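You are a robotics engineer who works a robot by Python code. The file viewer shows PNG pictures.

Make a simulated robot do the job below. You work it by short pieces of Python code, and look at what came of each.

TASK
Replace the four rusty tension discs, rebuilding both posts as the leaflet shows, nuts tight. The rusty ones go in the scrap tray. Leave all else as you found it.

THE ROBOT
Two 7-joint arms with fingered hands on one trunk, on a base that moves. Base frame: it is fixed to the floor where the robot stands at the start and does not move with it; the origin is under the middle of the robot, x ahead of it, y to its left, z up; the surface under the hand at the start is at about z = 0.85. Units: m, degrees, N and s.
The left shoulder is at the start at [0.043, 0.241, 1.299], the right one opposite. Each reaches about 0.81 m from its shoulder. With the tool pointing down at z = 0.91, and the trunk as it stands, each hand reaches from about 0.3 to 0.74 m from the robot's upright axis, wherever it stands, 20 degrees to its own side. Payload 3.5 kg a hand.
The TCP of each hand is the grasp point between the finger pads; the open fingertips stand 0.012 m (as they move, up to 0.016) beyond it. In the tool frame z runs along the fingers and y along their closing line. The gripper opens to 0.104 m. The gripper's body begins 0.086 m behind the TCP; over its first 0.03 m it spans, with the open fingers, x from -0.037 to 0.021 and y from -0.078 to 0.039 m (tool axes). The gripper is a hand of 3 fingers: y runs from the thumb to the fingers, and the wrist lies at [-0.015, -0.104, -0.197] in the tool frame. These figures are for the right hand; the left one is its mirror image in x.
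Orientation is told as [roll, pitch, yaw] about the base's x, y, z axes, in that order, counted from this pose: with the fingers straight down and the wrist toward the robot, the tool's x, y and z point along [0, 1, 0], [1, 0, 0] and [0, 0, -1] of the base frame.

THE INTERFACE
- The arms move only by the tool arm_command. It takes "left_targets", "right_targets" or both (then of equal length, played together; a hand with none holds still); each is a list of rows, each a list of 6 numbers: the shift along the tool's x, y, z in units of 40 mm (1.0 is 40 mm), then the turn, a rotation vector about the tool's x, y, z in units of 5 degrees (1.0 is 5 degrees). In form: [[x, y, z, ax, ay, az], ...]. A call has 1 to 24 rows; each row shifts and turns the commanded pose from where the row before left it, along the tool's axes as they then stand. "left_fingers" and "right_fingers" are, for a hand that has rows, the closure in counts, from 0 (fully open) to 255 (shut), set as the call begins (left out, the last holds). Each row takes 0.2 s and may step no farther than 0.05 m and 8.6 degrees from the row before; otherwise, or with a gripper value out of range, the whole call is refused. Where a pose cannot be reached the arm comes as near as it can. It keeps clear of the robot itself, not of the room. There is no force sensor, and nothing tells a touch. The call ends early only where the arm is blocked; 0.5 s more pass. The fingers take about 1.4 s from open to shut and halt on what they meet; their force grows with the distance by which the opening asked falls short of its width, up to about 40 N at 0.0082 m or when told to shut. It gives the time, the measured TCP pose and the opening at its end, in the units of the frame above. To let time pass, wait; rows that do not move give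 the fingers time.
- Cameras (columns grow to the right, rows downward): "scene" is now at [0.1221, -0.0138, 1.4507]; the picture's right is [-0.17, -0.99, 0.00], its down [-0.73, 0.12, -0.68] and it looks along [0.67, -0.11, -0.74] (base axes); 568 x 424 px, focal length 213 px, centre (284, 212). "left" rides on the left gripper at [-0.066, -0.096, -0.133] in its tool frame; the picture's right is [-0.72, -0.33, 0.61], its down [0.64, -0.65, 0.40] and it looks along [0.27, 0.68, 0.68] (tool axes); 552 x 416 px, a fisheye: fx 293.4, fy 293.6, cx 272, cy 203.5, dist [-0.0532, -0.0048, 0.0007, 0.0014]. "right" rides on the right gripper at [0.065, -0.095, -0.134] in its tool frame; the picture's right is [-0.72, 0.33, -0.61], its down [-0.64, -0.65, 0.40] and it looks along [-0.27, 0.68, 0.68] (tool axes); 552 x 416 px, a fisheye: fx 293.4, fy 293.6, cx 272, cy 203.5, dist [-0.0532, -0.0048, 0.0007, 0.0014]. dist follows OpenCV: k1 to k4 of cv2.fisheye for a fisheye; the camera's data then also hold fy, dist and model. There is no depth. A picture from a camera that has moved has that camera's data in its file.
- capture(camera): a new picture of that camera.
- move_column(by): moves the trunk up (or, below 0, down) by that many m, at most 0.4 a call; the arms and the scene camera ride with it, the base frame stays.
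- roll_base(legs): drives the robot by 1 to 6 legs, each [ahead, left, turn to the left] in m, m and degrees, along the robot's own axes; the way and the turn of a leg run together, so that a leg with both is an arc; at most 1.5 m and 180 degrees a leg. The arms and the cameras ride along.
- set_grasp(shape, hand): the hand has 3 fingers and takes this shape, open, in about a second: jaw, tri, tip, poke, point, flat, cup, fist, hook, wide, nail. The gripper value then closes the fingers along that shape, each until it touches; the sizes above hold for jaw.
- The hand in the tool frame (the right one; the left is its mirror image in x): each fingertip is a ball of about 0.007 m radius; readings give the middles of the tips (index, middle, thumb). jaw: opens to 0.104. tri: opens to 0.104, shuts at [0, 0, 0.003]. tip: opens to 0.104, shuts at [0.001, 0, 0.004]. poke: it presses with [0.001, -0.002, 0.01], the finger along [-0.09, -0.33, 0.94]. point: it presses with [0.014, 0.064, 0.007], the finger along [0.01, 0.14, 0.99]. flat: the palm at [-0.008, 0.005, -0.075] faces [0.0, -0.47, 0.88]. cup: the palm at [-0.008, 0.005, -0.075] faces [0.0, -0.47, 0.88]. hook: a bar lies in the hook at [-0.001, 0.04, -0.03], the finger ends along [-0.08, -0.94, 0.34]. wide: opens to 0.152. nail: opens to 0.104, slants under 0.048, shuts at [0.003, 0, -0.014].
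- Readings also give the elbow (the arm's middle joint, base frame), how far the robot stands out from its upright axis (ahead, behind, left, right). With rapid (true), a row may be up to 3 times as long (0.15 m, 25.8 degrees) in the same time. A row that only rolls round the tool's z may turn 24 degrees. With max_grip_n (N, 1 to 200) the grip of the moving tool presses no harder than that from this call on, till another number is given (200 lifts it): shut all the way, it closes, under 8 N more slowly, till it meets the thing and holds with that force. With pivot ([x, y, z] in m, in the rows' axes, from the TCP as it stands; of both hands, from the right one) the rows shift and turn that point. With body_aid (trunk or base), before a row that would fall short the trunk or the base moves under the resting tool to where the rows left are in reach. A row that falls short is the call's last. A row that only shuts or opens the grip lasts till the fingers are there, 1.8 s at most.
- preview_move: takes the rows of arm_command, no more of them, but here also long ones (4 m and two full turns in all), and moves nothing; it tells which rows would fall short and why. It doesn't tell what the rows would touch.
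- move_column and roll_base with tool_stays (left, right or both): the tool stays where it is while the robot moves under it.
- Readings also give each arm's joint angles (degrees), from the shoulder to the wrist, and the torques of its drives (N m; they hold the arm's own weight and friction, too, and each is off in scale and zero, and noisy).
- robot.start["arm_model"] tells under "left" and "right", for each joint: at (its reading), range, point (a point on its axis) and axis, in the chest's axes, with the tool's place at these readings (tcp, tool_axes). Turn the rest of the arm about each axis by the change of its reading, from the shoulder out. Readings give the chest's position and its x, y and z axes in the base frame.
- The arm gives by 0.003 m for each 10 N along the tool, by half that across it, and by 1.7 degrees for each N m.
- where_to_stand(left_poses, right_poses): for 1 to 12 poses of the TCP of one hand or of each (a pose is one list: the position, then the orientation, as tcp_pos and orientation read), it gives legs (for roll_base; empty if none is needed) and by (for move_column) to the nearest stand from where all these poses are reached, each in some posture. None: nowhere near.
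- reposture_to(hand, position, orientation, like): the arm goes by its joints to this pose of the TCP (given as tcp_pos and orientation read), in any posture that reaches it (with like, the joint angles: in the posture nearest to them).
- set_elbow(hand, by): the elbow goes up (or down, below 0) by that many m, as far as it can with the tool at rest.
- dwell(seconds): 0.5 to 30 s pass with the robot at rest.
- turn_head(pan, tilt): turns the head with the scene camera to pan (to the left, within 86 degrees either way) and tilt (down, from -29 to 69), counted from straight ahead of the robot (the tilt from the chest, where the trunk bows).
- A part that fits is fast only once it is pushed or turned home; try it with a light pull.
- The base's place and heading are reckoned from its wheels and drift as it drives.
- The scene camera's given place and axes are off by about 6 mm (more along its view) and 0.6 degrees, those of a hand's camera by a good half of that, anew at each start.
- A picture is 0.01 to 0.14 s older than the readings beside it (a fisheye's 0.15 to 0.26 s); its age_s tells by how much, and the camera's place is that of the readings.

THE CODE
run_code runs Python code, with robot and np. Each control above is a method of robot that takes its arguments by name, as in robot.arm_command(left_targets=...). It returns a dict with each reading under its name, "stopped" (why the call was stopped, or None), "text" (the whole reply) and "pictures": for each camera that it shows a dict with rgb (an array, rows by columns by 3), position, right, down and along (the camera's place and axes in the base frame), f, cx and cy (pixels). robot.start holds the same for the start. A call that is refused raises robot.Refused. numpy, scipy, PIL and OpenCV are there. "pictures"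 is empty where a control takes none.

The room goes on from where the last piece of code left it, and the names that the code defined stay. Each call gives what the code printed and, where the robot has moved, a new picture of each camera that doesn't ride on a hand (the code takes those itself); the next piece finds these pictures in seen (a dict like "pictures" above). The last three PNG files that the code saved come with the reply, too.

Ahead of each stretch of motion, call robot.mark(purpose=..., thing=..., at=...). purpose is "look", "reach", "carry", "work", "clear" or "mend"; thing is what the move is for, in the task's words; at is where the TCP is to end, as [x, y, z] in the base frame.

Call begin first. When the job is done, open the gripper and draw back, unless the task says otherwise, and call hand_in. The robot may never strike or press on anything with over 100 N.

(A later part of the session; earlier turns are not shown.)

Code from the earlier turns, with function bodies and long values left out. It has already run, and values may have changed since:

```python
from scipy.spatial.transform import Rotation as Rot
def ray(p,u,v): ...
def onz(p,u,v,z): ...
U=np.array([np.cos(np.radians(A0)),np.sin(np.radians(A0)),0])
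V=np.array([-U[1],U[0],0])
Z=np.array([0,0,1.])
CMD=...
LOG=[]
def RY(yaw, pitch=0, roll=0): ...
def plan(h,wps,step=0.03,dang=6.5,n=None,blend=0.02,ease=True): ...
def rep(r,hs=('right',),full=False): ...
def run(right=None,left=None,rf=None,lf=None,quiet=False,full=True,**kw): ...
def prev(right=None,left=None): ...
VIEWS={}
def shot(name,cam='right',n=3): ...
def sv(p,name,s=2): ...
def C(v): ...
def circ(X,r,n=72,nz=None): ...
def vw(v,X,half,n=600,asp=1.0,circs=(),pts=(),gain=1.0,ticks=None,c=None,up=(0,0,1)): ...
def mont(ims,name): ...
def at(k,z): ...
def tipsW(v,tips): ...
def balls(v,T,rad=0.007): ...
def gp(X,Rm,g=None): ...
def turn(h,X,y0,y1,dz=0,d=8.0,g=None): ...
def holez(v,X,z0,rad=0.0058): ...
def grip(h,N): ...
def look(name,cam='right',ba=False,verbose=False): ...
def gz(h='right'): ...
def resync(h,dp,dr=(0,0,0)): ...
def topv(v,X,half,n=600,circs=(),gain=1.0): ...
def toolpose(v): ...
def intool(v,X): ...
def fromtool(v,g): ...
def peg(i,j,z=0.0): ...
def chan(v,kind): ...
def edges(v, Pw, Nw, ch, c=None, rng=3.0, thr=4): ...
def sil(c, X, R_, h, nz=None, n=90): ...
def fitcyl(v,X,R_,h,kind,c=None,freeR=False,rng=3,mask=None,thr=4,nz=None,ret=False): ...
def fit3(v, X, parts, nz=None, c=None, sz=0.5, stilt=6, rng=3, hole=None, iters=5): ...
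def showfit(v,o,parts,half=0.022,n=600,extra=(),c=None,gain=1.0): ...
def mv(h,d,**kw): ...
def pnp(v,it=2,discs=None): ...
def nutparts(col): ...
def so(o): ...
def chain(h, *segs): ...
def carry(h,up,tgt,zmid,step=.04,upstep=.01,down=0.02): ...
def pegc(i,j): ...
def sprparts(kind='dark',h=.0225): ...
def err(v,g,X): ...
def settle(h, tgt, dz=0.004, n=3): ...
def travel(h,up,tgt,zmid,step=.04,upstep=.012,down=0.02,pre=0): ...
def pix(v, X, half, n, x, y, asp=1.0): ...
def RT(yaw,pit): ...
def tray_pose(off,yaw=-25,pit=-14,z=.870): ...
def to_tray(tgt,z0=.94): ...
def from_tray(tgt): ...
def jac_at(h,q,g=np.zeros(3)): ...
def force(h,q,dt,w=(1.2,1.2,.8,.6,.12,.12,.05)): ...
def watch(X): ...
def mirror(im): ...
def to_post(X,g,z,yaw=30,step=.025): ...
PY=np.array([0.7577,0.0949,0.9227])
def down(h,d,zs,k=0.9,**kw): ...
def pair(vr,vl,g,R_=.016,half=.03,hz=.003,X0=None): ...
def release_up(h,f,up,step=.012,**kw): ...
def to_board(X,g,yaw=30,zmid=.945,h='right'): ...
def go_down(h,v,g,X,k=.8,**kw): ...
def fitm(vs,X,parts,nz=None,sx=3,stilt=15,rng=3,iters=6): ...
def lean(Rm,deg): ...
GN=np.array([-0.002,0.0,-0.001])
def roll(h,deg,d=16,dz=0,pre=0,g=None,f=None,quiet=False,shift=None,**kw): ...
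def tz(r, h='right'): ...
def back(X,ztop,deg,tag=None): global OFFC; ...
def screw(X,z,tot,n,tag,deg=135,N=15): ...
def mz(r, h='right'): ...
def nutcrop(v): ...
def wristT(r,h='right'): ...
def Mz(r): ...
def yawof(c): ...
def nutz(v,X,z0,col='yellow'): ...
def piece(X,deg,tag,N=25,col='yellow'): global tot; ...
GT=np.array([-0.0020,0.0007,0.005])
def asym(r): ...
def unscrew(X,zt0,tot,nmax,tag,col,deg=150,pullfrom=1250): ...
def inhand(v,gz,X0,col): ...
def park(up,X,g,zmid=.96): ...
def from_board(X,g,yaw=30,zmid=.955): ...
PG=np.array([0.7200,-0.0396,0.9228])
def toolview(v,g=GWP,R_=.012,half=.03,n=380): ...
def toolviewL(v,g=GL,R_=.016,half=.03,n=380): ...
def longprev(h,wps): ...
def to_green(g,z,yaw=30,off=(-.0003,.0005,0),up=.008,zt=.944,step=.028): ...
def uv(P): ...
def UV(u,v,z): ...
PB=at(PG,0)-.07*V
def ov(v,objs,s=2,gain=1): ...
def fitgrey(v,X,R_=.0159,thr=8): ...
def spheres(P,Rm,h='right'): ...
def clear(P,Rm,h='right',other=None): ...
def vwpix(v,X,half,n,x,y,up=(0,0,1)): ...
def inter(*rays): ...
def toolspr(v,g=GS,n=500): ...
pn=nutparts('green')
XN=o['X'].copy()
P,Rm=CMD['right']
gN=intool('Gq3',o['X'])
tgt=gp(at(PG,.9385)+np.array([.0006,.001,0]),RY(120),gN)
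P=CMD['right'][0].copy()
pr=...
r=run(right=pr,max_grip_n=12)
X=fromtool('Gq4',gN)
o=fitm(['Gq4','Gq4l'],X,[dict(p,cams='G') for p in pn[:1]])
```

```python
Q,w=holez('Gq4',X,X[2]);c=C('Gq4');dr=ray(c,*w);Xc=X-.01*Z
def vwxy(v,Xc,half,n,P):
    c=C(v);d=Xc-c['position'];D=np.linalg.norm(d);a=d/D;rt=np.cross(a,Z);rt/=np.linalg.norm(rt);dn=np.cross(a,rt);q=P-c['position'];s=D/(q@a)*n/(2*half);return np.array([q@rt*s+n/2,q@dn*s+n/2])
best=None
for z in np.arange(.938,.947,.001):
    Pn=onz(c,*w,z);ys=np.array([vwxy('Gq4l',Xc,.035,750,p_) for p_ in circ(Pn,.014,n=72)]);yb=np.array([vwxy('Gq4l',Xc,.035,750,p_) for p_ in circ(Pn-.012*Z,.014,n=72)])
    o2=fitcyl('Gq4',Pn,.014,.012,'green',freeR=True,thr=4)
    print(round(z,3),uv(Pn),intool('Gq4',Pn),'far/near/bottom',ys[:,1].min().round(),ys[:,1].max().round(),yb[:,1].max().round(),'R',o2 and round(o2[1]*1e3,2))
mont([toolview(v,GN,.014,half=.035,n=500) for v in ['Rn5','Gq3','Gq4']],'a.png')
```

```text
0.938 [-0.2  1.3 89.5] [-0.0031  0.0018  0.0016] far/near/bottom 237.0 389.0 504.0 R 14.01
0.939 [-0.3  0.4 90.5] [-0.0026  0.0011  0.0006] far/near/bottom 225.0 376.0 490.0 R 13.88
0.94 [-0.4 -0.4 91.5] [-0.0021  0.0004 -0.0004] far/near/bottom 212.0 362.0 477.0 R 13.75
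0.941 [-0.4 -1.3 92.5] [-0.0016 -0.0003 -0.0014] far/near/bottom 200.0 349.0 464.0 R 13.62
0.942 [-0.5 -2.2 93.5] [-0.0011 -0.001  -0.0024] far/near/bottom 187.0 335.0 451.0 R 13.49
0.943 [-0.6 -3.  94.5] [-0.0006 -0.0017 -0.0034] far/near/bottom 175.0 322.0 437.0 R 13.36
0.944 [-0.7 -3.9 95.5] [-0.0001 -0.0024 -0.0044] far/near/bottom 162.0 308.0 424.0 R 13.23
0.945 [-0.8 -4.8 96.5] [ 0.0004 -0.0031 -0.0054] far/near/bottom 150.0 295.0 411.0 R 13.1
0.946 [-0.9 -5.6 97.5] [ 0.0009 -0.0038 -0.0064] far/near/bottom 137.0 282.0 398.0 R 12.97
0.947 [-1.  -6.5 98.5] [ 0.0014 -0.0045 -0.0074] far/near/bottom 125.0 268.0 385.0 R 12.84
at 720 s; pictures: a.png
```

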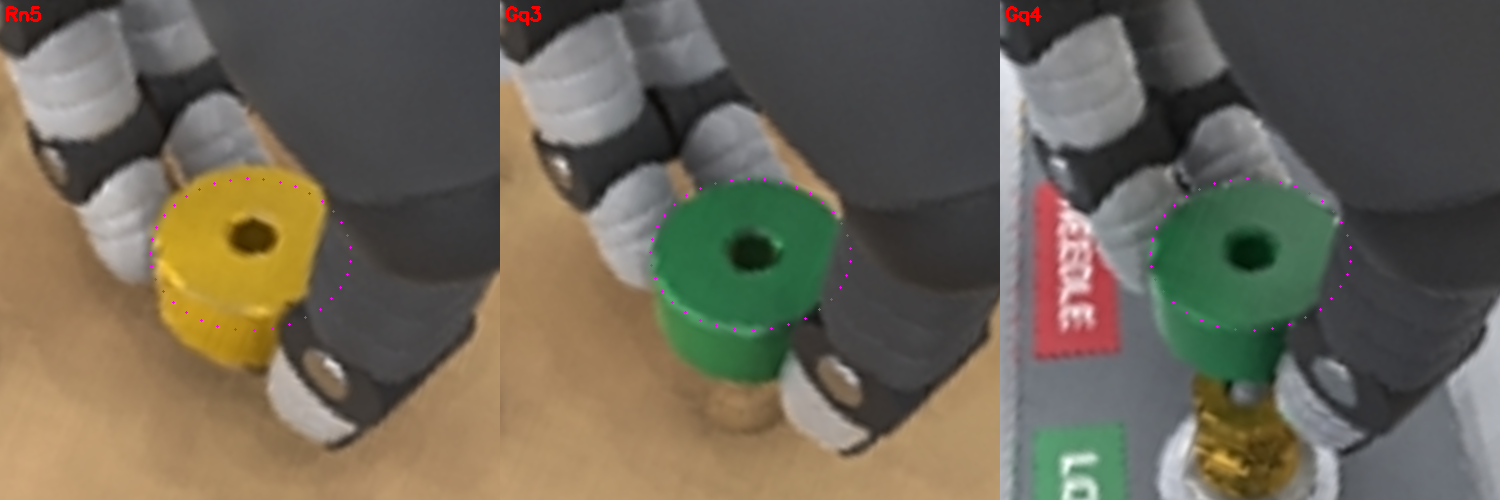

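```python
T=tipsW('Gq4',r['right_fingertips'])
shot('Gq4m','left',12);pnp('Gq4m')
Pn=onz(c,*w,.9396)
mont([vw('Gq4m',Pn,.07,n=750,circs=balls('Gq4m',T)+[(Pn,.014),(Pn-.012*Z,.014)],gain=1.3),vw('Ln6',at(PY,.935),.07,n=750,gain=1.3)],'a.png')
sv(VIEWS['Gq4m'],'b.png')
```

```text
at 720 s; pictures: a.png, b.png
```

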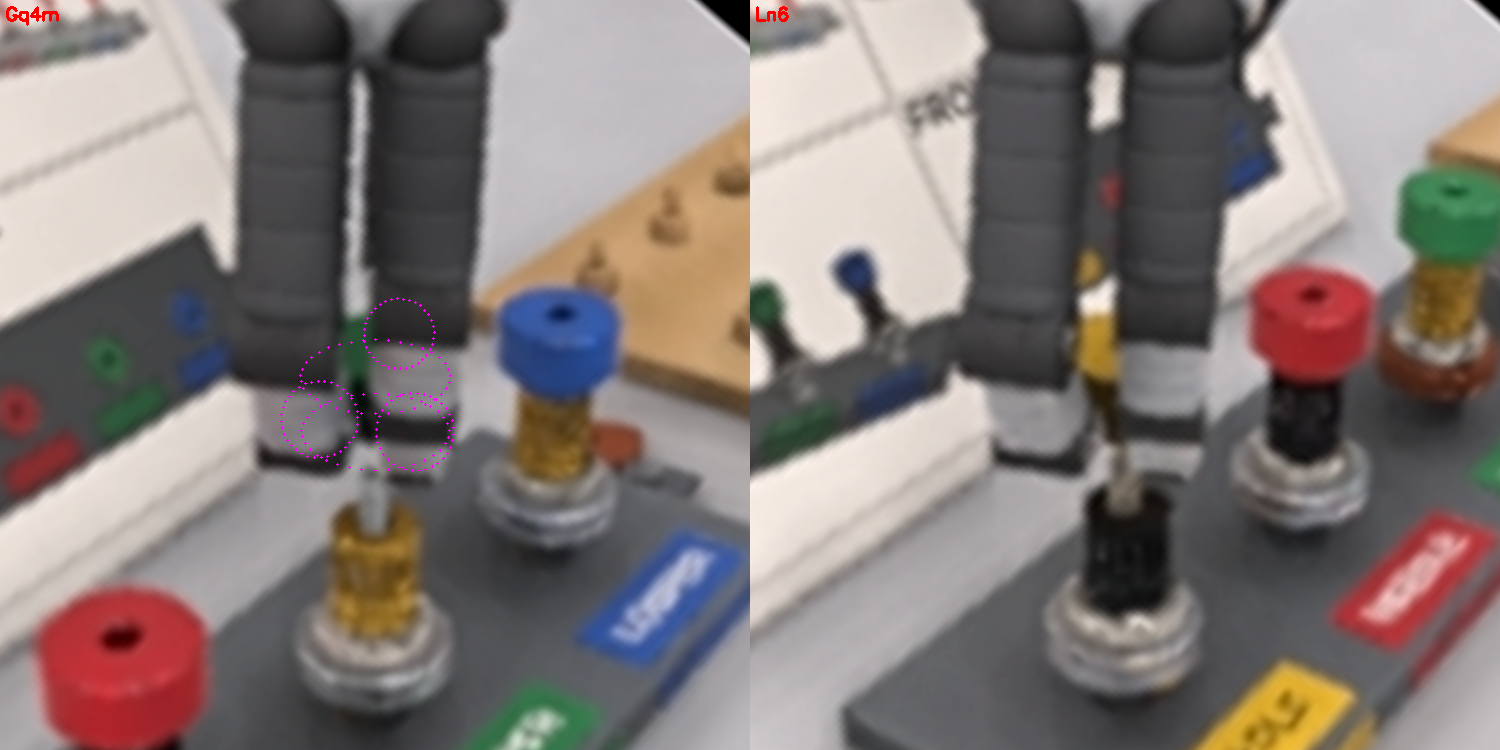

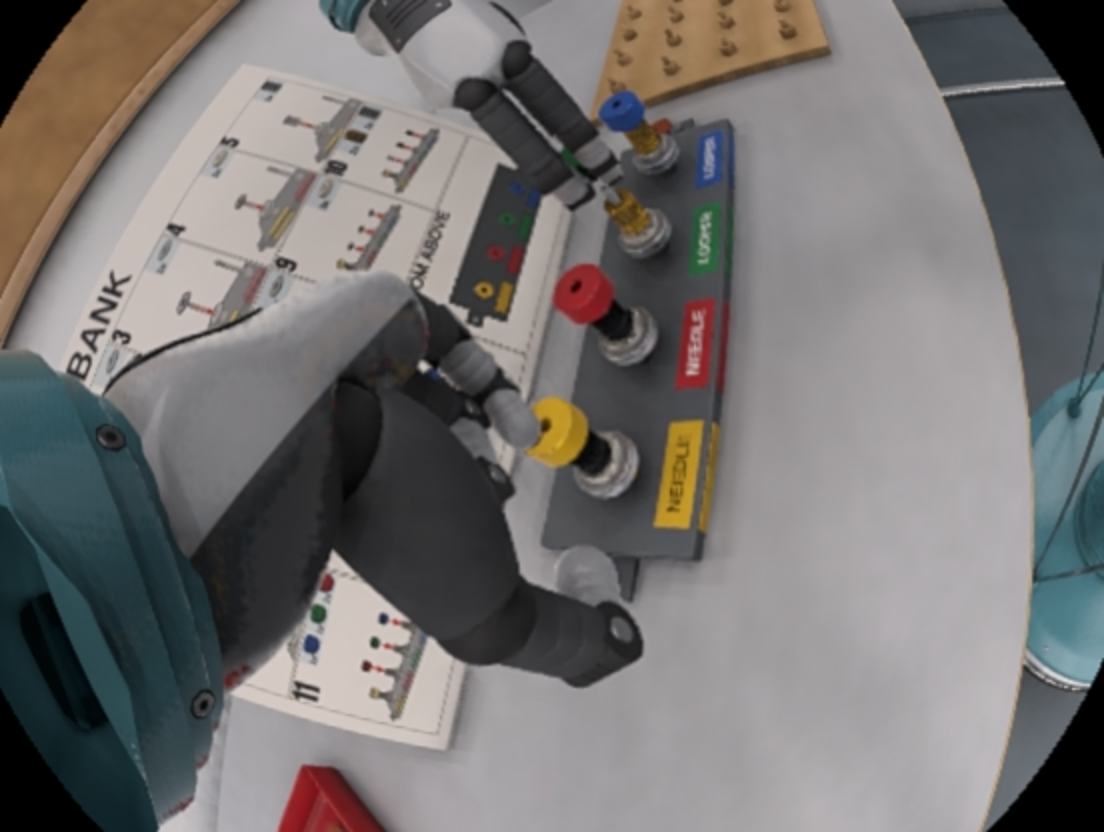

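```python
def tips_for(v):
    P,Rm=VIEWS[v]['cmd']
    for c_,r_ in LOG:
        if np.allclose(c_['right'][0],P) and np.allclose(c_['right'][1],Rm): last=r_
    return last['right_fingertips'],last['right_finger_gap']
for v in ['G1','G2','G3','Ug300','Ug600','Ug900','Ug1200','Ug1500','Ug150o','Ug600o']:
    Q,w_=holez(v,at(PG,.924),.924);o2=fitcyl(v,Q,.014,.012,'green',freeR=True,thr=4)
    print(v,uv(Q),intool(v,Q),'R',o2 and round(o2[1]*1e3,2),tips_for(v))
```

```text
G1 [-0.2 -0.1 74.3] [-0.0007  0.0004 -0.0021] R 13.52 ([[0.0061, 0.0169, 0.0042], [-0.0109, 0.0162, 0.0041], [-0.0003, -0.0203, 0.0032]], 0.022)
G2 [-0.3 -0.1 74.5] [-0.001   0.0001 -0.0026] R 13.4 ([[0.0061, 0.0169, 0.0042], [-0.0109, 0.0162, 0.0041], [-0.0003, -0.0203, 0.0032]], 0.022)
G3 [ 0.   0.1 74.3] [-0.0007  0.0014 -0.0027] R 13.2 ([[0.0061, 0.0169, 0.0042], [-0.0103, 0.0163, 0.0026], [0.0, -0.018, 0.0017]], 0.02)
Ug300 [-0.   0.  75.1] [-0.0036  0.001  -0.0014] R 13.46 ([[0.0058, 0.0159, 0.0046], [-0.0121, 0.0164, 0.0042], [0.0006, -0.0183, 0.0021]], 0.02)
Ug600 [-0.2  0.  76. ] [-0.0028  0.0015 -0.0021] R 13.41 ([[0.0065, 0.016, 0.0046], [-0.0116, 0.0167, 0.0042], [0.0007, -0.018, 0.0026]], 0.0178)
Ug900 [-0.2  0.  76.7] [-0.0021  0.002  -0.0033] R 13.32 ([[0.0066, 0.0163, 0.0043], [-0.01, 0.0174, 0.0041], [-0.0021, -0.0175, 0.0029]], 0.0179)
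Ug1200 [-0.2  0.  77.2] [-0.0016  0.0019 -0.0017] R 13.42 ([[0.0075, 0.0165, 0.0046], [-0.0119, 0.0156, 0.0043], [-0.0001, -0.0182, 0.0034]], 0.0193)
Ug1500 [ 0.3 -0.  78.3] [-0.0018  0.0018 -0.0017] R 13.24 ([[0.0061, 0.0168, 0.0043], [-0.0111, 0.0175, 0.0035], [-0.0014, -0.0176, 0.0033]], 0.0203)
Ug150o [-0.1 -0.1 74.9] [-0.003   0.0012 -0.0015] R 13.42 ([[0.0058, 0.0159, 0.0046], [-0.0101, 0.0173, 0.0038], [0.0, -0.0187, 0.0017]], 0.0216)
Ug600o [-0.1 -0.1 75.9] [-0.0016  0.0003 -0.0034] R 13.48 ([[0.006, 0.0161, 0.0043], [-0.0112, 0.0157, 0.0037], [-0.0001, -0.0195, 0.0032]], 0.0208)
at 720 s; pictures: none, as the robot has not moved
```

```python
Pn=onz(c,*w,.9437);gN=intool('Gq4',Pn);print(gN)
png=[dict(R=.0134,h=.0118,dz=-.0002,kind='green',thr=8),dict(R=.0037,kind='dark',thr=8)]
o=fit3('Gq4',Pn,png,sz=.5);print(uv(o['X']),o['tilt'])
d=at(PG,.9315)-Pn+.0004*V;print(d)
P,Rm=CMD['right'];P=P.copy()
r=run(right=[(P+d*np.array([a,a,b]),Rm) for a,b in ((.5,.15),(.9,.5),(1,.85),(1,1))],max_grip_n=12)
look('Gq5');look('Gq5l','left')
X=fromtool('Gq5',gN);print(uv(X));o=fit3('Gq5',X,png,sz=.5);print(uv(o['X']),o['tilt'])
mont([vw(v,X-.01*Z,.035,n=750,circs=[(X,.014),(X-.012*Z,.014),(at(PG,.917),.002),(at(PG,.907),.0086)],gain=g_) for v,g_ in (('Gq5',1),('Gq5l',1.3))],'a.png')
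```

```text
[-0.0002 -0.0022 -0.0041]
[-0.4 -3.5 95.1] [-0.1  1.7]
[ 0.0018  0.0037 -0.0122]
right t 721.3 tcp [0.7181, -0.0367, 0.9299] err mm [-1.8 -1.3  4. ] deg [ 0.  -0.1 -0.4] gap 0.019 stopped None
  tips [[0.0064, 0.014, 0.0036], [-0.0113, 0.0116, 0.0037], [-0.0002, -0.0227, 0.0035]] 
  q [67.2, 17.4, -78.1, 64.8, 102.5, -73.7, -80.9] tq [12.83, 0.68, 2.55, 1.56, 0.12, 0.3, 0.0] chest [0.3134, 0.1178, 1.3022]
Gq5 landmarks 15 dv [ 0.4 -1.4  2.1] [ 0.04 -0.19 -0.36]
Gq5l landmarks 29 dv [1.9 1.9 0.6] [ 0.05 -0.08  0.02]
[ 0.7  0.9 83.6]
[ 1.7  1.3 83.8] [5.4 1.4]
at 721 s; pictures: scene, a.png
```

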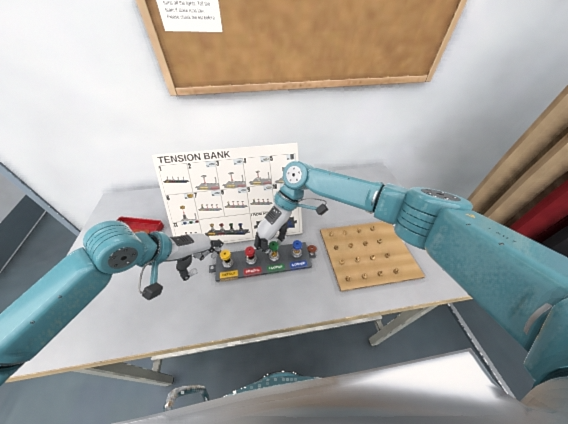

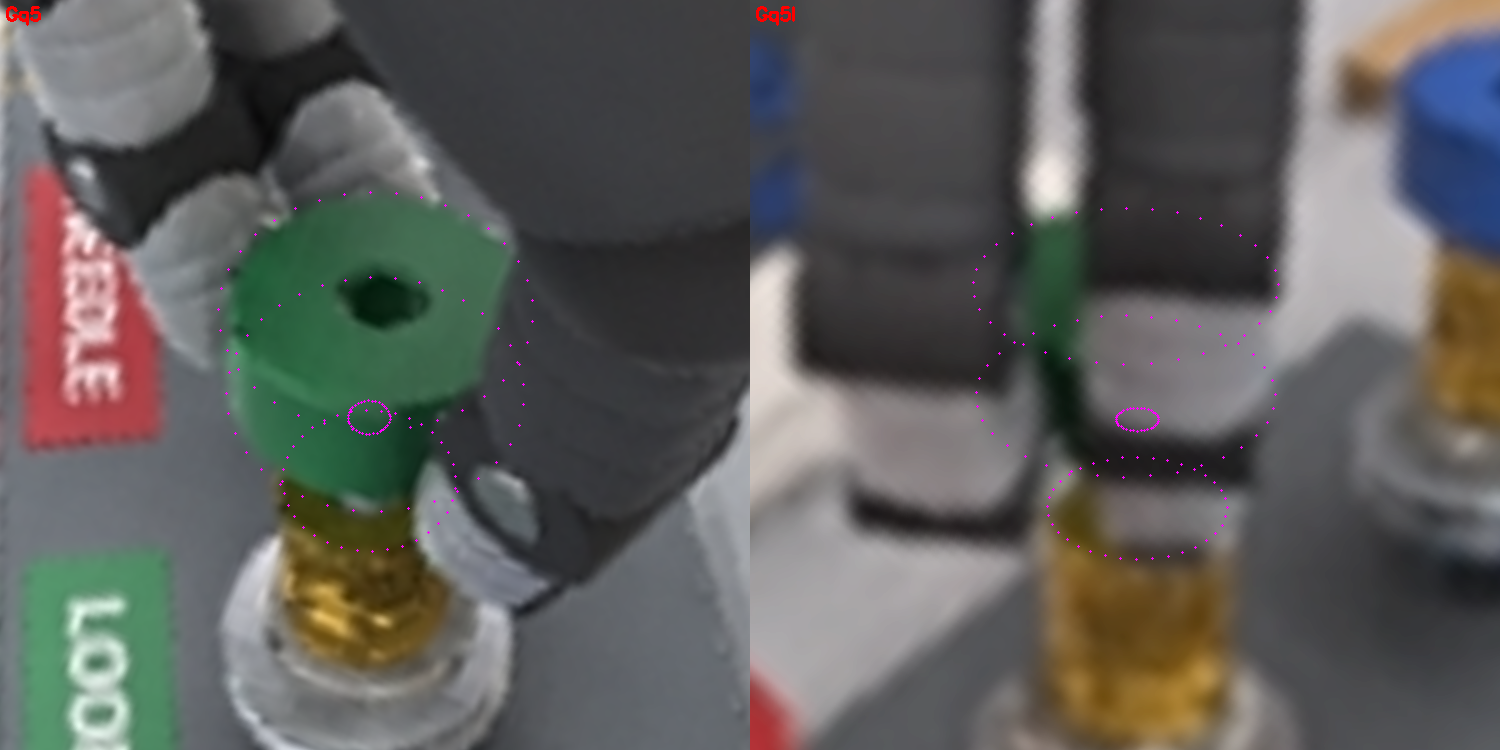

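```python
r0=LOG[-2][1];r1=LOG[-1][1]
F,res=force('right',r1['right_joint angles'],np.array(r1['right_joint torques'])-np.array(r0['right_joint torques']));print('F(drive)',F.round(2),F[:3]@U,F[:3]@V,res.round(2))
for i in (103,104,105,106): print(i,LOG[i][1]['right_joint torques'],LOG[i][1]['right_fingertips'],LOG[i][0]['right'][0])
for v in ['Rn6','Rn7','Rn8']:
    Q,w_=holez(v,at(PY,.93),.938 if v=='Rn6' else .927);print(v,Q,intool(v,Q))
for v in ['Ug1350','Ug1500','Ug1500o','Ug1650']:
    Q,w_=holez(v,at(PG,.927),.927);print(v,uv(Q),intool(v,Q))
mont([vw('Gn1',at(PG,.93),.035,n=500),vw('Gh3l',at(PB,.91),.03,n=500,gain=1.3),vw('Gi4',at(PY,.91),.03,n=500)],'a.png')
mont([vw(v,fromtool(v,GN)-.008*Z,.03,n=500) for v in ['Gq4','Gq5','Rn7']],'b.png')
```

```text
F(drive) [-1.79 -0.38  3.37] -1.6156432171790935 -0.8580482117419487 [ 0.23  0.03 -0.16  0.2  -0.01 -0.   -0.01]
103 [13.87, -0.93, 2.89, 1.54, 0.58, 0.08, 0.12] [[0.0068, 0.0153, 0.0045], [-0.0112, 0.0161, 0.0034], [0.0017, -0.0183, 0.0037]] [0.7547 0.0941 0.9372]
104 [13.78, -2.14, 2.78, 1.33, 0.62, -0.02, 0.07] [[0.0068, 0.0153, 0.0045], [-0.0112, 0.0161, 0.0034], [0.0017, -0.0183, 0.0037]] [0.7547 0.0941 0.9365]
105 [13.57, -0.5, 2.27, -0.03, 0.0, -0.19, -0.03] [[0.0068, 0.0153, 0.0045], [-0.0109, 0.0171, 0.0044], [-0.0003, -0.0197, 0.0028]] [0.7538 0.0939 0.9245]
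106 [10.13, -4.96, 2.83, 3.2, 0.2, -0.88, -0.03] [[0.0068, 0.0153, 0.0045], [-0.0117, 0.0186, 0.004], [0.0004, -0.0184, 0.0027]] [0.7582 0.0998 0.9239]
Rn6 [0.7584 0.0946 0.9398] [-0.0039  0.001  -0.0032]
Rn7 [0.7581 0.0947 0.9288] [-0.004   0.0012 -0.0041]
Rn8 [0.7579 0.095  0.9268] [-0.0044  0.001  -0.0041]
Ug1350 [ 0.1 -0.  78. ] [-0.0015  0.0016 -0.0021]
Ug1500 [ 0.3 -0.  78.3] [-0.0018  0.0018 -0.0017]
Ug1500o [ 0.2  0.1 78.7] [-0.0028  0.0011 -0.003 ]
Ug1650 [ 0.6 -0.1 82.1] [-0.0027  0.0009 -0.0046]
at 721 s; pictures: a.png, b.png
```

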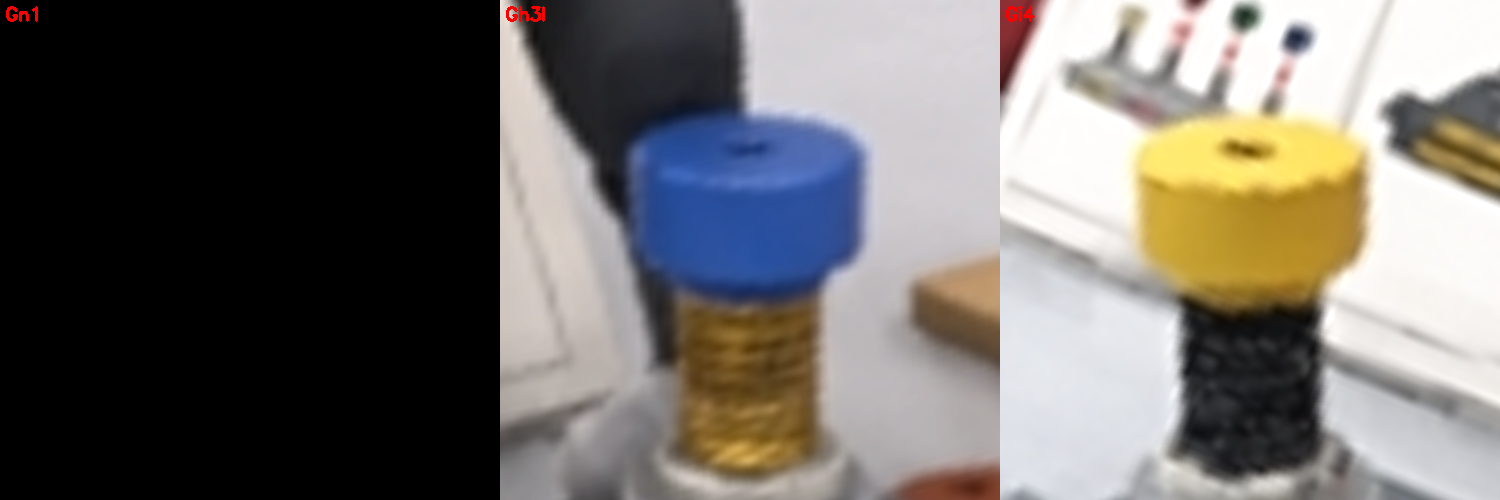

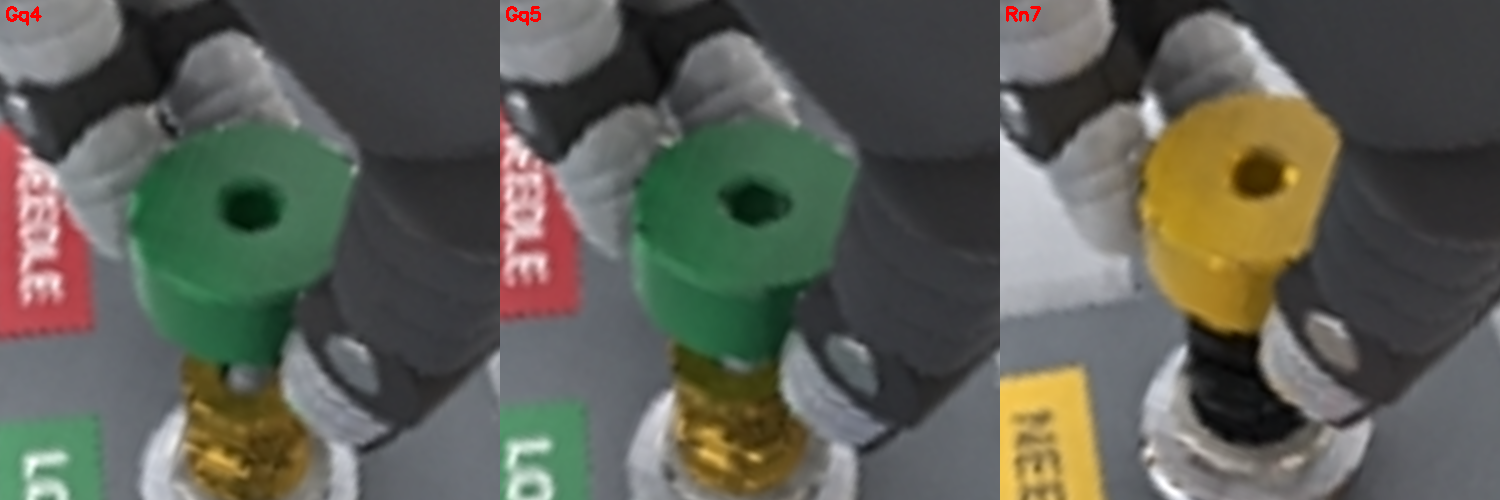

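```python
P,Rm=CMD['right'];P=P.copy();dd=-.0010*U-.0016*V
r=run(right=[(P+.003*Z+.3*dd,Rm),(P+.0035*Z+dd,Rm)],max_grip_n=12)
look('Gq6');look('Gq6l','left')
X=fromtool('Gq6',gN);print(uv(X));o=fit3('Gq6',X,png,sz=.5);print(uv(o['X']),o['tilt'],'bottom',uv(o['X']-.016*o['n']))
mont([vw(v,X-.01*Z,.035,n=750,circs=[(X,.014),(X-.012*Z,.014),(at(PG,.917),.002),(at(PG,.907),.0086)],gain=g_) for v,g_ in (('Gq6',1),('Gq6l',1.3))],'a.png')
```

```text
right t 722.0 tcp [0.7169, -0.0381, 0.9311] err mm [-1.6 -1.4  1.7] deg [-0.  -0.2 -0.4] gap 0.019 stopped None
  tips [[0.0064, 0.014, 0.0036], [-0.0113, 0.0116, 0.0037], [-0.0002, -0.0227, 0.0035]] 
  q [67.3, 18.0, -77.9, 65.9, 102.4, -73.8, -80.3] tq [13.87, 0.42, 3.41, 2.16, 0.73, -0.16, 0.08] chest [0.3137, 0.1177, 1.3021]
Gq6 landmarks 17 dv [ 1.1 -1.2  0.3] [-0.02 -0.21 -0.38]
Gq6l landmarks 29 dv [2.4 1.8 0.3] [ 0.07 -0.04  0.03]
[ 0.4 -0.2 85.3]
[ 1.1  0.3 85.4] [1.6 1.3] bottom [ 0.8 -0.2 69.4]
at 722 s; pictures: scene, a.png
```

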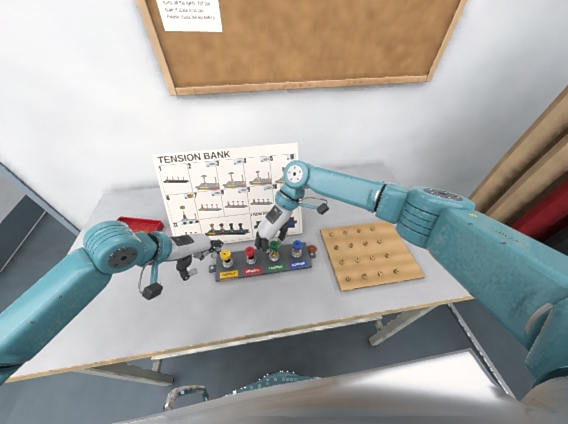

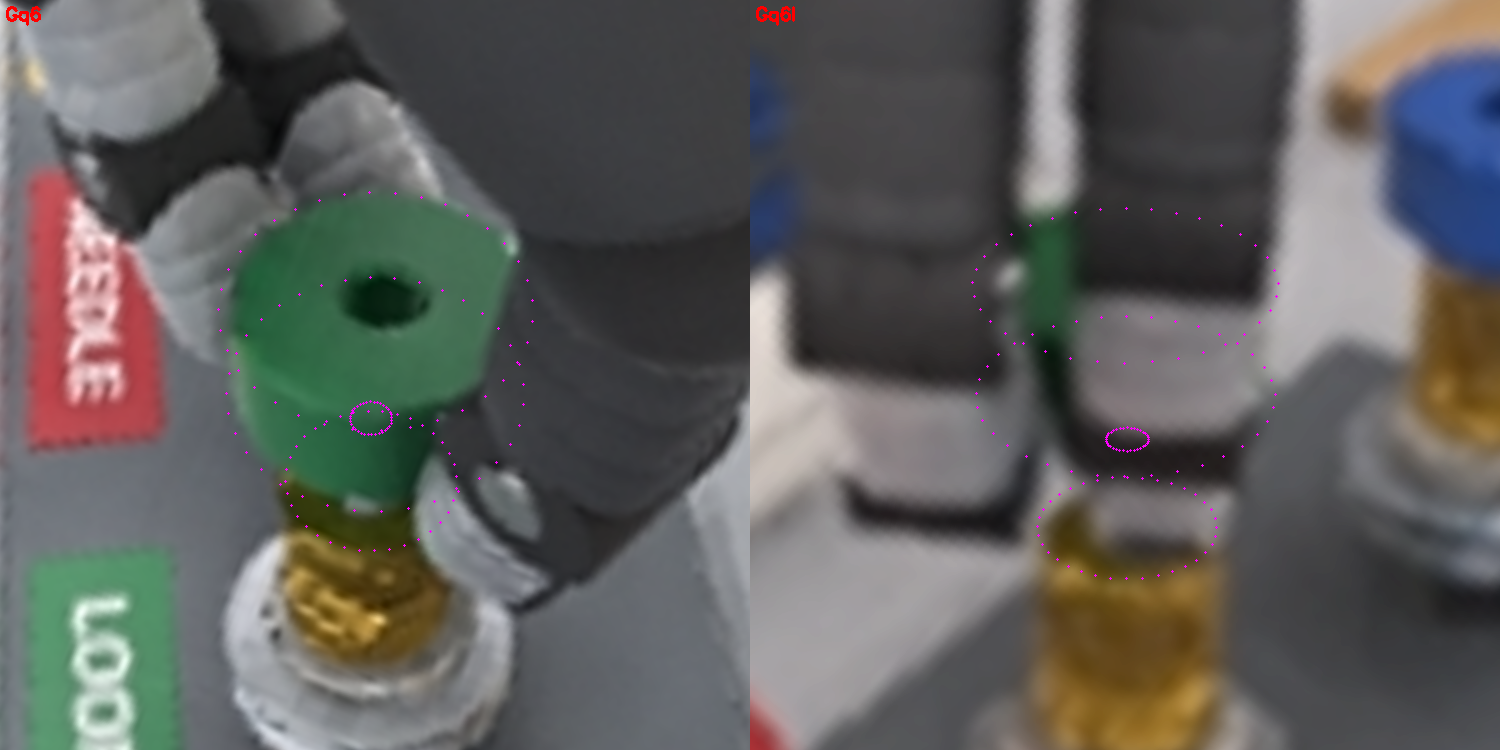

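```python
import inspect
print(list(VIEWS)[-10:])
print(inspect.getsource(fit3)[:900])
o=fit3('Gq6',fromtool('Gq6',gN),png);print(uv(o['X']),uv(o['X']-o['n']*.016),o['tilt'],o['cnt'],o['res'])
r=LOG[-1][1];print(r['right_joint torques'],r['right_fingertips'],r['right_tcp_pos'] if 'right_tcp_pos' in r else list(r))
print(GT)
look('Gq7');look('Gq7L','left')
o=fit3('Gq7',fromtool('Gq7',gN),png);print(uv(o['X']),uv(o['X']-o['n']*.016),o['tilt'],o['cnt'],o['res'])
mont([vw('Gq7',at(PG,.922),.03,circs=[(at(PG,.917),.003)]),vw('Gq7L',at(PG,.922),.03,circs=[(at(PG,.917),.003)])],'a.png')
```

```text
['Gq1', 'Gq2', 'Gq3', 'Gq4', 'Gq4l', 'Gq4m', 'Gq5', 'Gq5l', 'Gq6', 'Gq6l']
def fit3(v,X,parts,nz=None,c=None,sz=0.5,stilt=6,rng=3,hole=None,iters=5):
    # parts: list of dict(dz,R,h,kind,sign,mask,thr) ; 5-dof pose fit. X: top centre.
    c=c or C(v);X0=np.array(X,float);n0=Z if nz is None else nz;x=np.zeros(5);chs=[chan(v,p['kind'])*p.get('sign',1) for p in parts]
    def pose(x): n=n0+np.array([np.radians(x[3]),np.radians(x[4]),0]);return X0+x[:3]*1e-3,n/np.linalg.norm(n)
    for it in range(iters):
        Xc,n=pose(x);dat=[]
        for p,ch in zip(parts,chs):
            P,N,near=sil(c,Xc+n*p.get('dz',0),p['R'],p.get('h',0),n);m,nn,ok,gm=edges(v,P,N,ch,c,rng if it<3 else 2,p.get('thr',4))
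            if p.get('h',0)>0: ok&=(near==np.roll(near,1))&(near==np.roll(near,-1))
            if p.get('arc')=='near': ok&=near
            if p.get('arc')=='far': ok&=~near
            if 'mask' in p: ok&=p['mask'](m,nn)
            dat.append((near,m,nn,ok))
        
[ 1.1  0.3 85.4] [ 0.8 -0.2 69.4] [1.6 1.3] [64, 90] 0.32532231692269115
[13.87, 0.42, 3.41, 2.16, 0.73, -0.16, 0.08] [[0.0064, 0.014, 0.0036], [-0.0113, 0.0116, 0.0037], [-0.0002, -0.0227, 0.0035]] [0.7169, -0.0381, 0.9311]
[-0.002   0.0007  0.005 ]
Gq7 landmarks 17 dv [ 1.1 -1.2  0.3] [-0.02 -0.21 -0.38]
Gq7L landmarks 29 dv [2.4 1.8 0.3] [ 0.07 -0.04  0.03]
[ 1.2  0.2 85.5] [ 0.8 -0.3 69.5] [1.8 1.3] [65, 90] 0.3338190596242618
at 722 s; pictures: a.png
```

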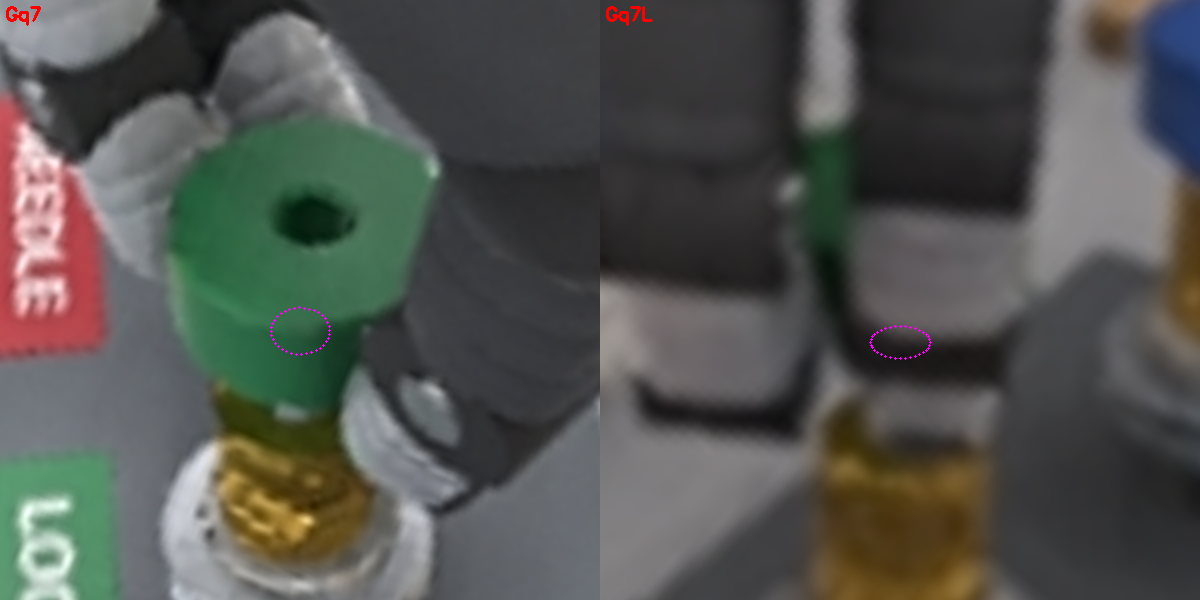

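```python
r0=LOG[-1][1]
robot.mark(purpose='carry',thing='green nut',at=[float(x) for x in CMD['right'][0]-.0008*U-.006*Z])
r=down('right',-.0010*U+.0001*V,[0.0,.002,.004,.0055,.006],k=1,max_grip_n=12)
look('Gq8');look('Gq8l','left')
o=fit3('Gq8',fromtool('Gq8',gN),png);print(uv(o['X']),uv(o['X']-o['n']*.016),o['tilt'],o['cnt'],o['res'],intool('Gq8',o['X']))
print(np.array(r['right_joint torques'])-np.array(r0['right_joint torques']))
mont([vw('Gq8',at(PG,.922),.03,circs=[(at(PG,.917),.003)]),vw('Gq8l',at(PG,.922),.03,circs=[(at(PG,.917),.003)])],'a.png')
```

```text
right t 723.5 tcp [0.7175, -0.0369, 0.926] err mm [-0.  -0.6  2.6] deg [ 0.  -0.2 -0.4] gap 0.0189 stopped None
  tips [[0.0064, 0.014, 0.0036], [-0.0112, 0.0132, 0.0044], [-0.0009, -0.0227, 0.0026]] 
  q [66.7, 18.0, -78.0, 65.6, 102.2, -73.4, -80.8] tq [12.85, 1.23, 2.25, 1.71, 0.25, -0.58, 0.12] chest [0.3139, 0.118, 1.3021]
Gq8 landmarks 15 dv [ 0.5 -2.   2.1] [ 0.03 -0.25 -0.38]
Gq8l landmarks 28 dv [2.3 2.1 0.2] [ 0.06 -0.07  0.06]
[-0.2 -0.6 81.4] [-0.2 -1.  65.4] [0.3 1.2] [65, 87] 0.40178476304908295 [-0.0012 -0.0022 -0.0044]
[-1.02  0.81 -1.16 -0.45 -0.48 -0.42  0.04]
at 723 s; pictures: scene, a.png
```

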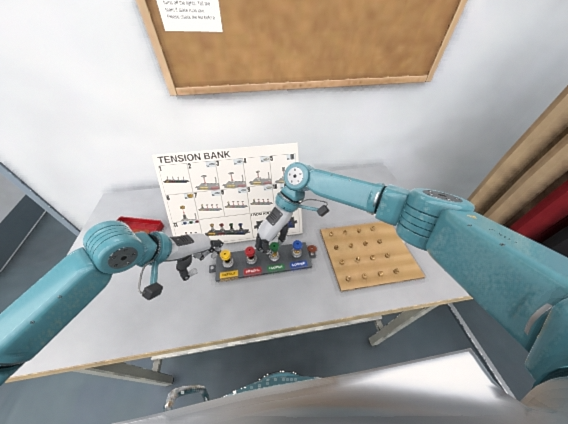

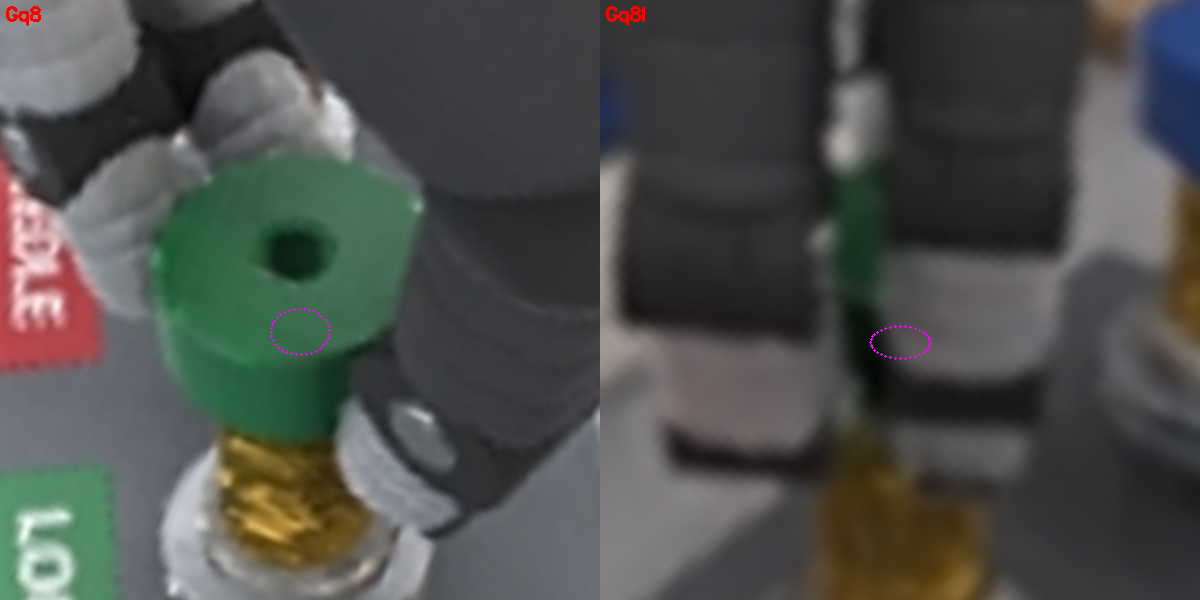

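```python
r0=LOG[-1][1]
r=down('right',.0002*V,[.0015,.0028],k=1,max_grip_n=12)
look('Gq9');look('Gq9l','left')
o=fit3('Gq9',fromtool('Gq9',(-0.0012,-0.0022,-0.0044)),png);print(uv(o['X']),uv(o['X']-o['n']*.016),o['tilt'],o['cnt'],o['res'],intool('Gq9',o['X']))
print(np.array(r['right_joint torques'])-np.array(r0['right_joint torques']))
print(uv(holez('Gq9',PG,.928)[0]))
mont([vw('Gq9',at(PG,.922),.03,circs=[(at(PG,.917),.003)]),vw('Gq9l',at(PG,.922),.03,circs=[(at(PG,.917),.003)])],'a.png')
```

```text
right t 724.4 tcp [0.7168, -0.038, 0.922] err mm [-0.8 -1.9  1.4] deg [ 0.  -0.1 -0.4] gap 0.0198 stopped None
  tips [[0.0064, 0.014, 0.0036], [-0.0124, 0.0129, 0.0031], [-0.0009, -0.0227, 0.0026]] 
  q [67.5, 17.8, -80.0, 65.0, 103.7, -72.2, -81.4] tq [13.04, 0.44, 2.56, 1.28, 0.4, -0.44, 0.12] chest [0.3138, 0.1178, 1.302]
Gq9 landmarks 15 dv [ 0.3 -1.5  1.1] [-0.01 -0.13 -0.35]
Gq9l landmarks 28 dv [2.5 2.  0.2] [ 0.06 -0.05  0.04]
[ 0.1  0.2 78. ] [-0.3  0.  62. ] [1.5 0.2] [62, 90] 0.33146333601304306 [-0.0017 -0.0024 -0.0047]
[ 0.19 -0.79  0.31 -0.43  0.15  0.14  0.  ]
[-0.2  0.  78. ]
at 724 s; pictures: scene, a.png
```

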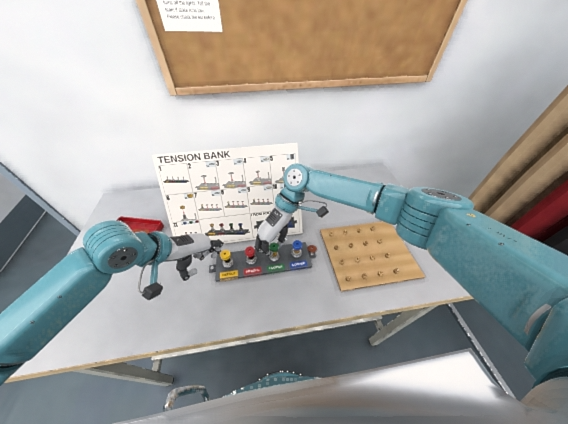

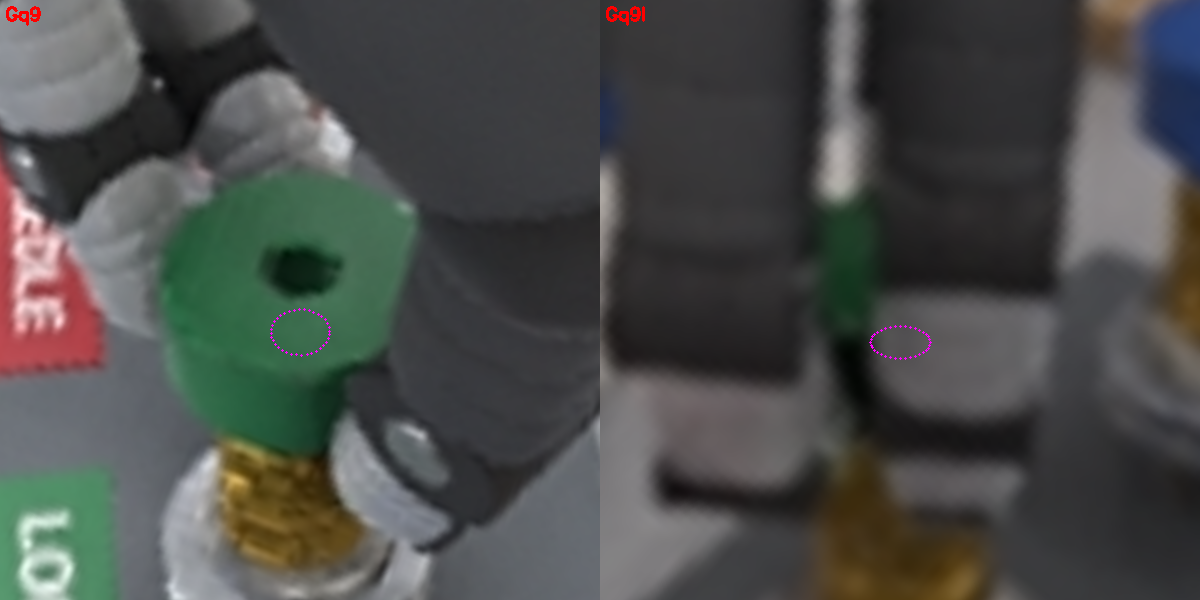

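```python
g=intool('Gq9',at(PG,.922));print(g)
P,Rm=CMD['right'];X=P+Rm@g
wps=[]
for a in range(25,151,25):
    R2=Rm@Rot.from_rotvec([0,0,np.radians(a)]).as_matrix();wps.append((X-R2@g,R2));print(a,clear(X-R2@g,R2,'right',other=CMD['left']))
print(longprev('right',wps))
print(LOG[-1][1]['right_joint angles'] if 'right_joint angles' in LOG[-1][1] else list(LOG[-1][1]))
print([ (j['range']) for j in robot.start['arm_model']['right']['joints']] if 'joints' in robot.start['arm_model']['right'] else robot.start['arm_model']['right'])
```

```text
[-0.0016 -0.0024 -0.0002]
25 [11, 65, 77, 61, (np.int64(3), np.int64(2))]
50 [14, 65, 77, 69, (np.int64(3), np.int64(2))]
75 [14, 65, 77, 89, (np.int64(3), np.int64(2))]
100 [14, 65, 77, 105, (np.int64(11), np.int64(3))]
125 [13, 65, 77, 59, (np.int64(14), np.int64(3))]
150 [13, 65, 77, 14, (np.int64(14), np.int64(3))]
every row is in reach
right fingertips at the last pose, as now bent (base frame): [[0.735, -0.047, 0.918], [0.721, -0.059, 0.919], [0.705, -0.026, 0.919]]
[67.5, 17.8, -80.0, 65.0, 103.7, -72.2, -81.4]
{'at': [24.61, 3.91, -10.63, 131.47, 0.87, -114.95, 11.64], 'range': [[-66.0, 170.0], [-23.0, 147.0], [-147.0, 147.0], [2.0, 144.0], [-164.0, 164.0], [-115.0, 115.0], [-172.0, 172.0]], 'point': [[0.02, -0.1735, 0.0], [0.02, -0.2405, 0.0], [0.0576, -0.2467, -0.0821], [0.1711, -0.2558, -0.2621], [0.2327, -0.2374, -0.194], [0.3081, -0.2028, -0.0238], [0.3439, -0.2028, -0.0656]], 'axis': [[0.0, -1.0, 0.0], [-0.9091, 0.0, -0.4165], [0.4155, -0.0681, -0.907], [0.1398, -0.9806, 0.1377], [0.3982, 0.183, 0.8988], [0.1535, -0.9794, 0.1314], [0.6519, 0.0004, -0.7583]], 'slides': [False, False, False, False, False, False, False], 'tcp': [0.425, -0.1876, -0.214], 'tool_axes': [[-0.0006, 1.0, 0.0001], [0.9979, 0.0006, 0.0643], [0.0643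, 0.0001, -0.9979]]}
at 724 s; pictures: scene
```

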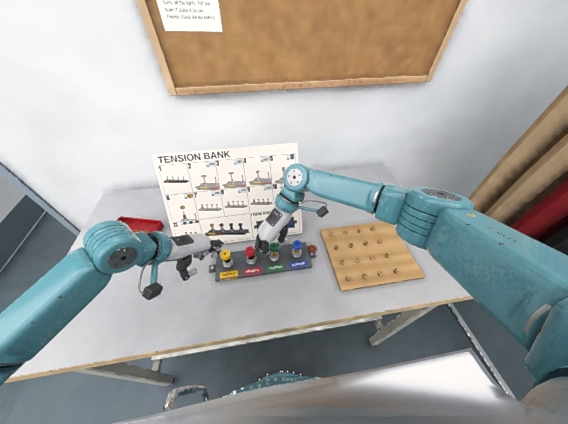

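```python
res=[]
for i,(c,r) in enumerate(LOG):
    try:
        if c['right'][0][2]<.94 and abs(c['right'][1][2,2]+1)<1e-3:
            o=clear(*c['right'],'right',other=c['left']);res.append((o[3],i,round(r.get('time',0),1)))
    except Exception as e: pass
print(sorted(res)[:25])
```

```text
[(30, 148, 0), (31, 138, 0), (31, 143, 0), (32, 124, 0), (32, 127, 0), (32, 130, 0), (32, 133, 0), (33, 106, 0), (33, 115, 0), (33, 118, 0), (33, 121, 0), (34, 109, 0), (34, 112, 0), (39, 2, 0), (39, 3, 0), (39, 5, 0), (39, 6, 0), (39, 8, 0), (39, 9, 0), (39, 11, 0), (39, 12, 0), (39, 14, 0), (39, 15, 0), (39, 17, 0), (39, 18, 0)]
at 724 s; pictures: none, as the robot has not moved
```

```python
L2=(CMD['left'][0]+.04*V-.01*U,CMD['left'][1])
print(clear(*wps[-1],'right',other=L2),clear(*L2,'left'))
robot.mark(purpose='clear',thing='left hand, to make room for turning the green nut',at=[float(x) for x in L2[0]])
r=run(left=plan('left',[L2],step=.02))
robot.mark(purpose='work',thing='green nut',at=[float(x) for x in wps[-1][0]])
r=roll('right',-150,d=9,dz=-.0006,g=g,max_grip_n=12);tot=150
look('Gs150')
print(uv(holez('Gs150',PG,.927)[0]),nutz('Gs150',PG,.927,'green'),Mz(r))
o=fit3('Gs150',at(PG,.9265),png);print(uv(o['X']),o['tilt'],o['cnt'],o['res'],intool('Gs150',o['X']))
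look('Gs150l','left')
mont([vw('Gs150',at(PG,.922),.03,circs=[(at(PG,.917),.003)]),vw('Gs150l',at(PG,.922),.03,circs=[(at(PG,.917),.003)])],'a.png')
```

```text
[13, 65, 77, 42, (np.int64(14), np.int64(3))] [61, 103, 111]
left t 725.9 tcp [0.7242, 0.1874, 0.9539] err mm [ 1.2 -1.  -1.1] deg [-0.1 -0.3  0. ] gap 0.042 stopped None
  tips [[-0.0011, 0.0289, -0.0147], [0.01, -0.0041, -0.047], [-0.0013, -0.0289, -0.0152]] 
  q [23.6, 48.0, -34.8, 120.8, 54.4, -65.7, -4.0] tq [7.31, 4.41, 4.68, 3.43, 0.05, 0.41, 0.06] chest [0.3138, 0.1179, 1.302]
right t 729.9 tcp [0.7208, -0.0434, 0.9213] err mm [-1.7 -4.6  1.3] deg [ 0.1 -0.  -0.4] gap 0.0191 stopped None
  tips [[0.0055, 0.0144, 0.0037], [-0.01, 0.0136, 0.0046], [0.0005, -0.0218, 0.0032]] 
  q [47.6, 9.4, -70.3, 94.8, 7.2, -106.3, 94.6] tq [9.58, -3.51, 1.86, 4.17, -0.02, 0.06, 0.15] chest [0.3138, 0.1173, 1.3004]
Gs150 landmarks 22 dv [ 0.1 -1.8  2. ] [ 0.05 -0.28  1.16]
[-0.1 -0.  78. ] (np.float64(926.11), np.float64(-0.3), np.float64(-0.03), 125) 0.15701984263522079
[-0.1  0.2 78.3] [ 0.5 -1.4] [62, 90] 0.3245794382867341 [-0.001  -0.0026 -0.0047]
Gs150l landmarks 30 dv [2.9 1.  0.5] [ 0.16 -0.04  0.05]
at 730 s; pictures: scene, a.png
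```

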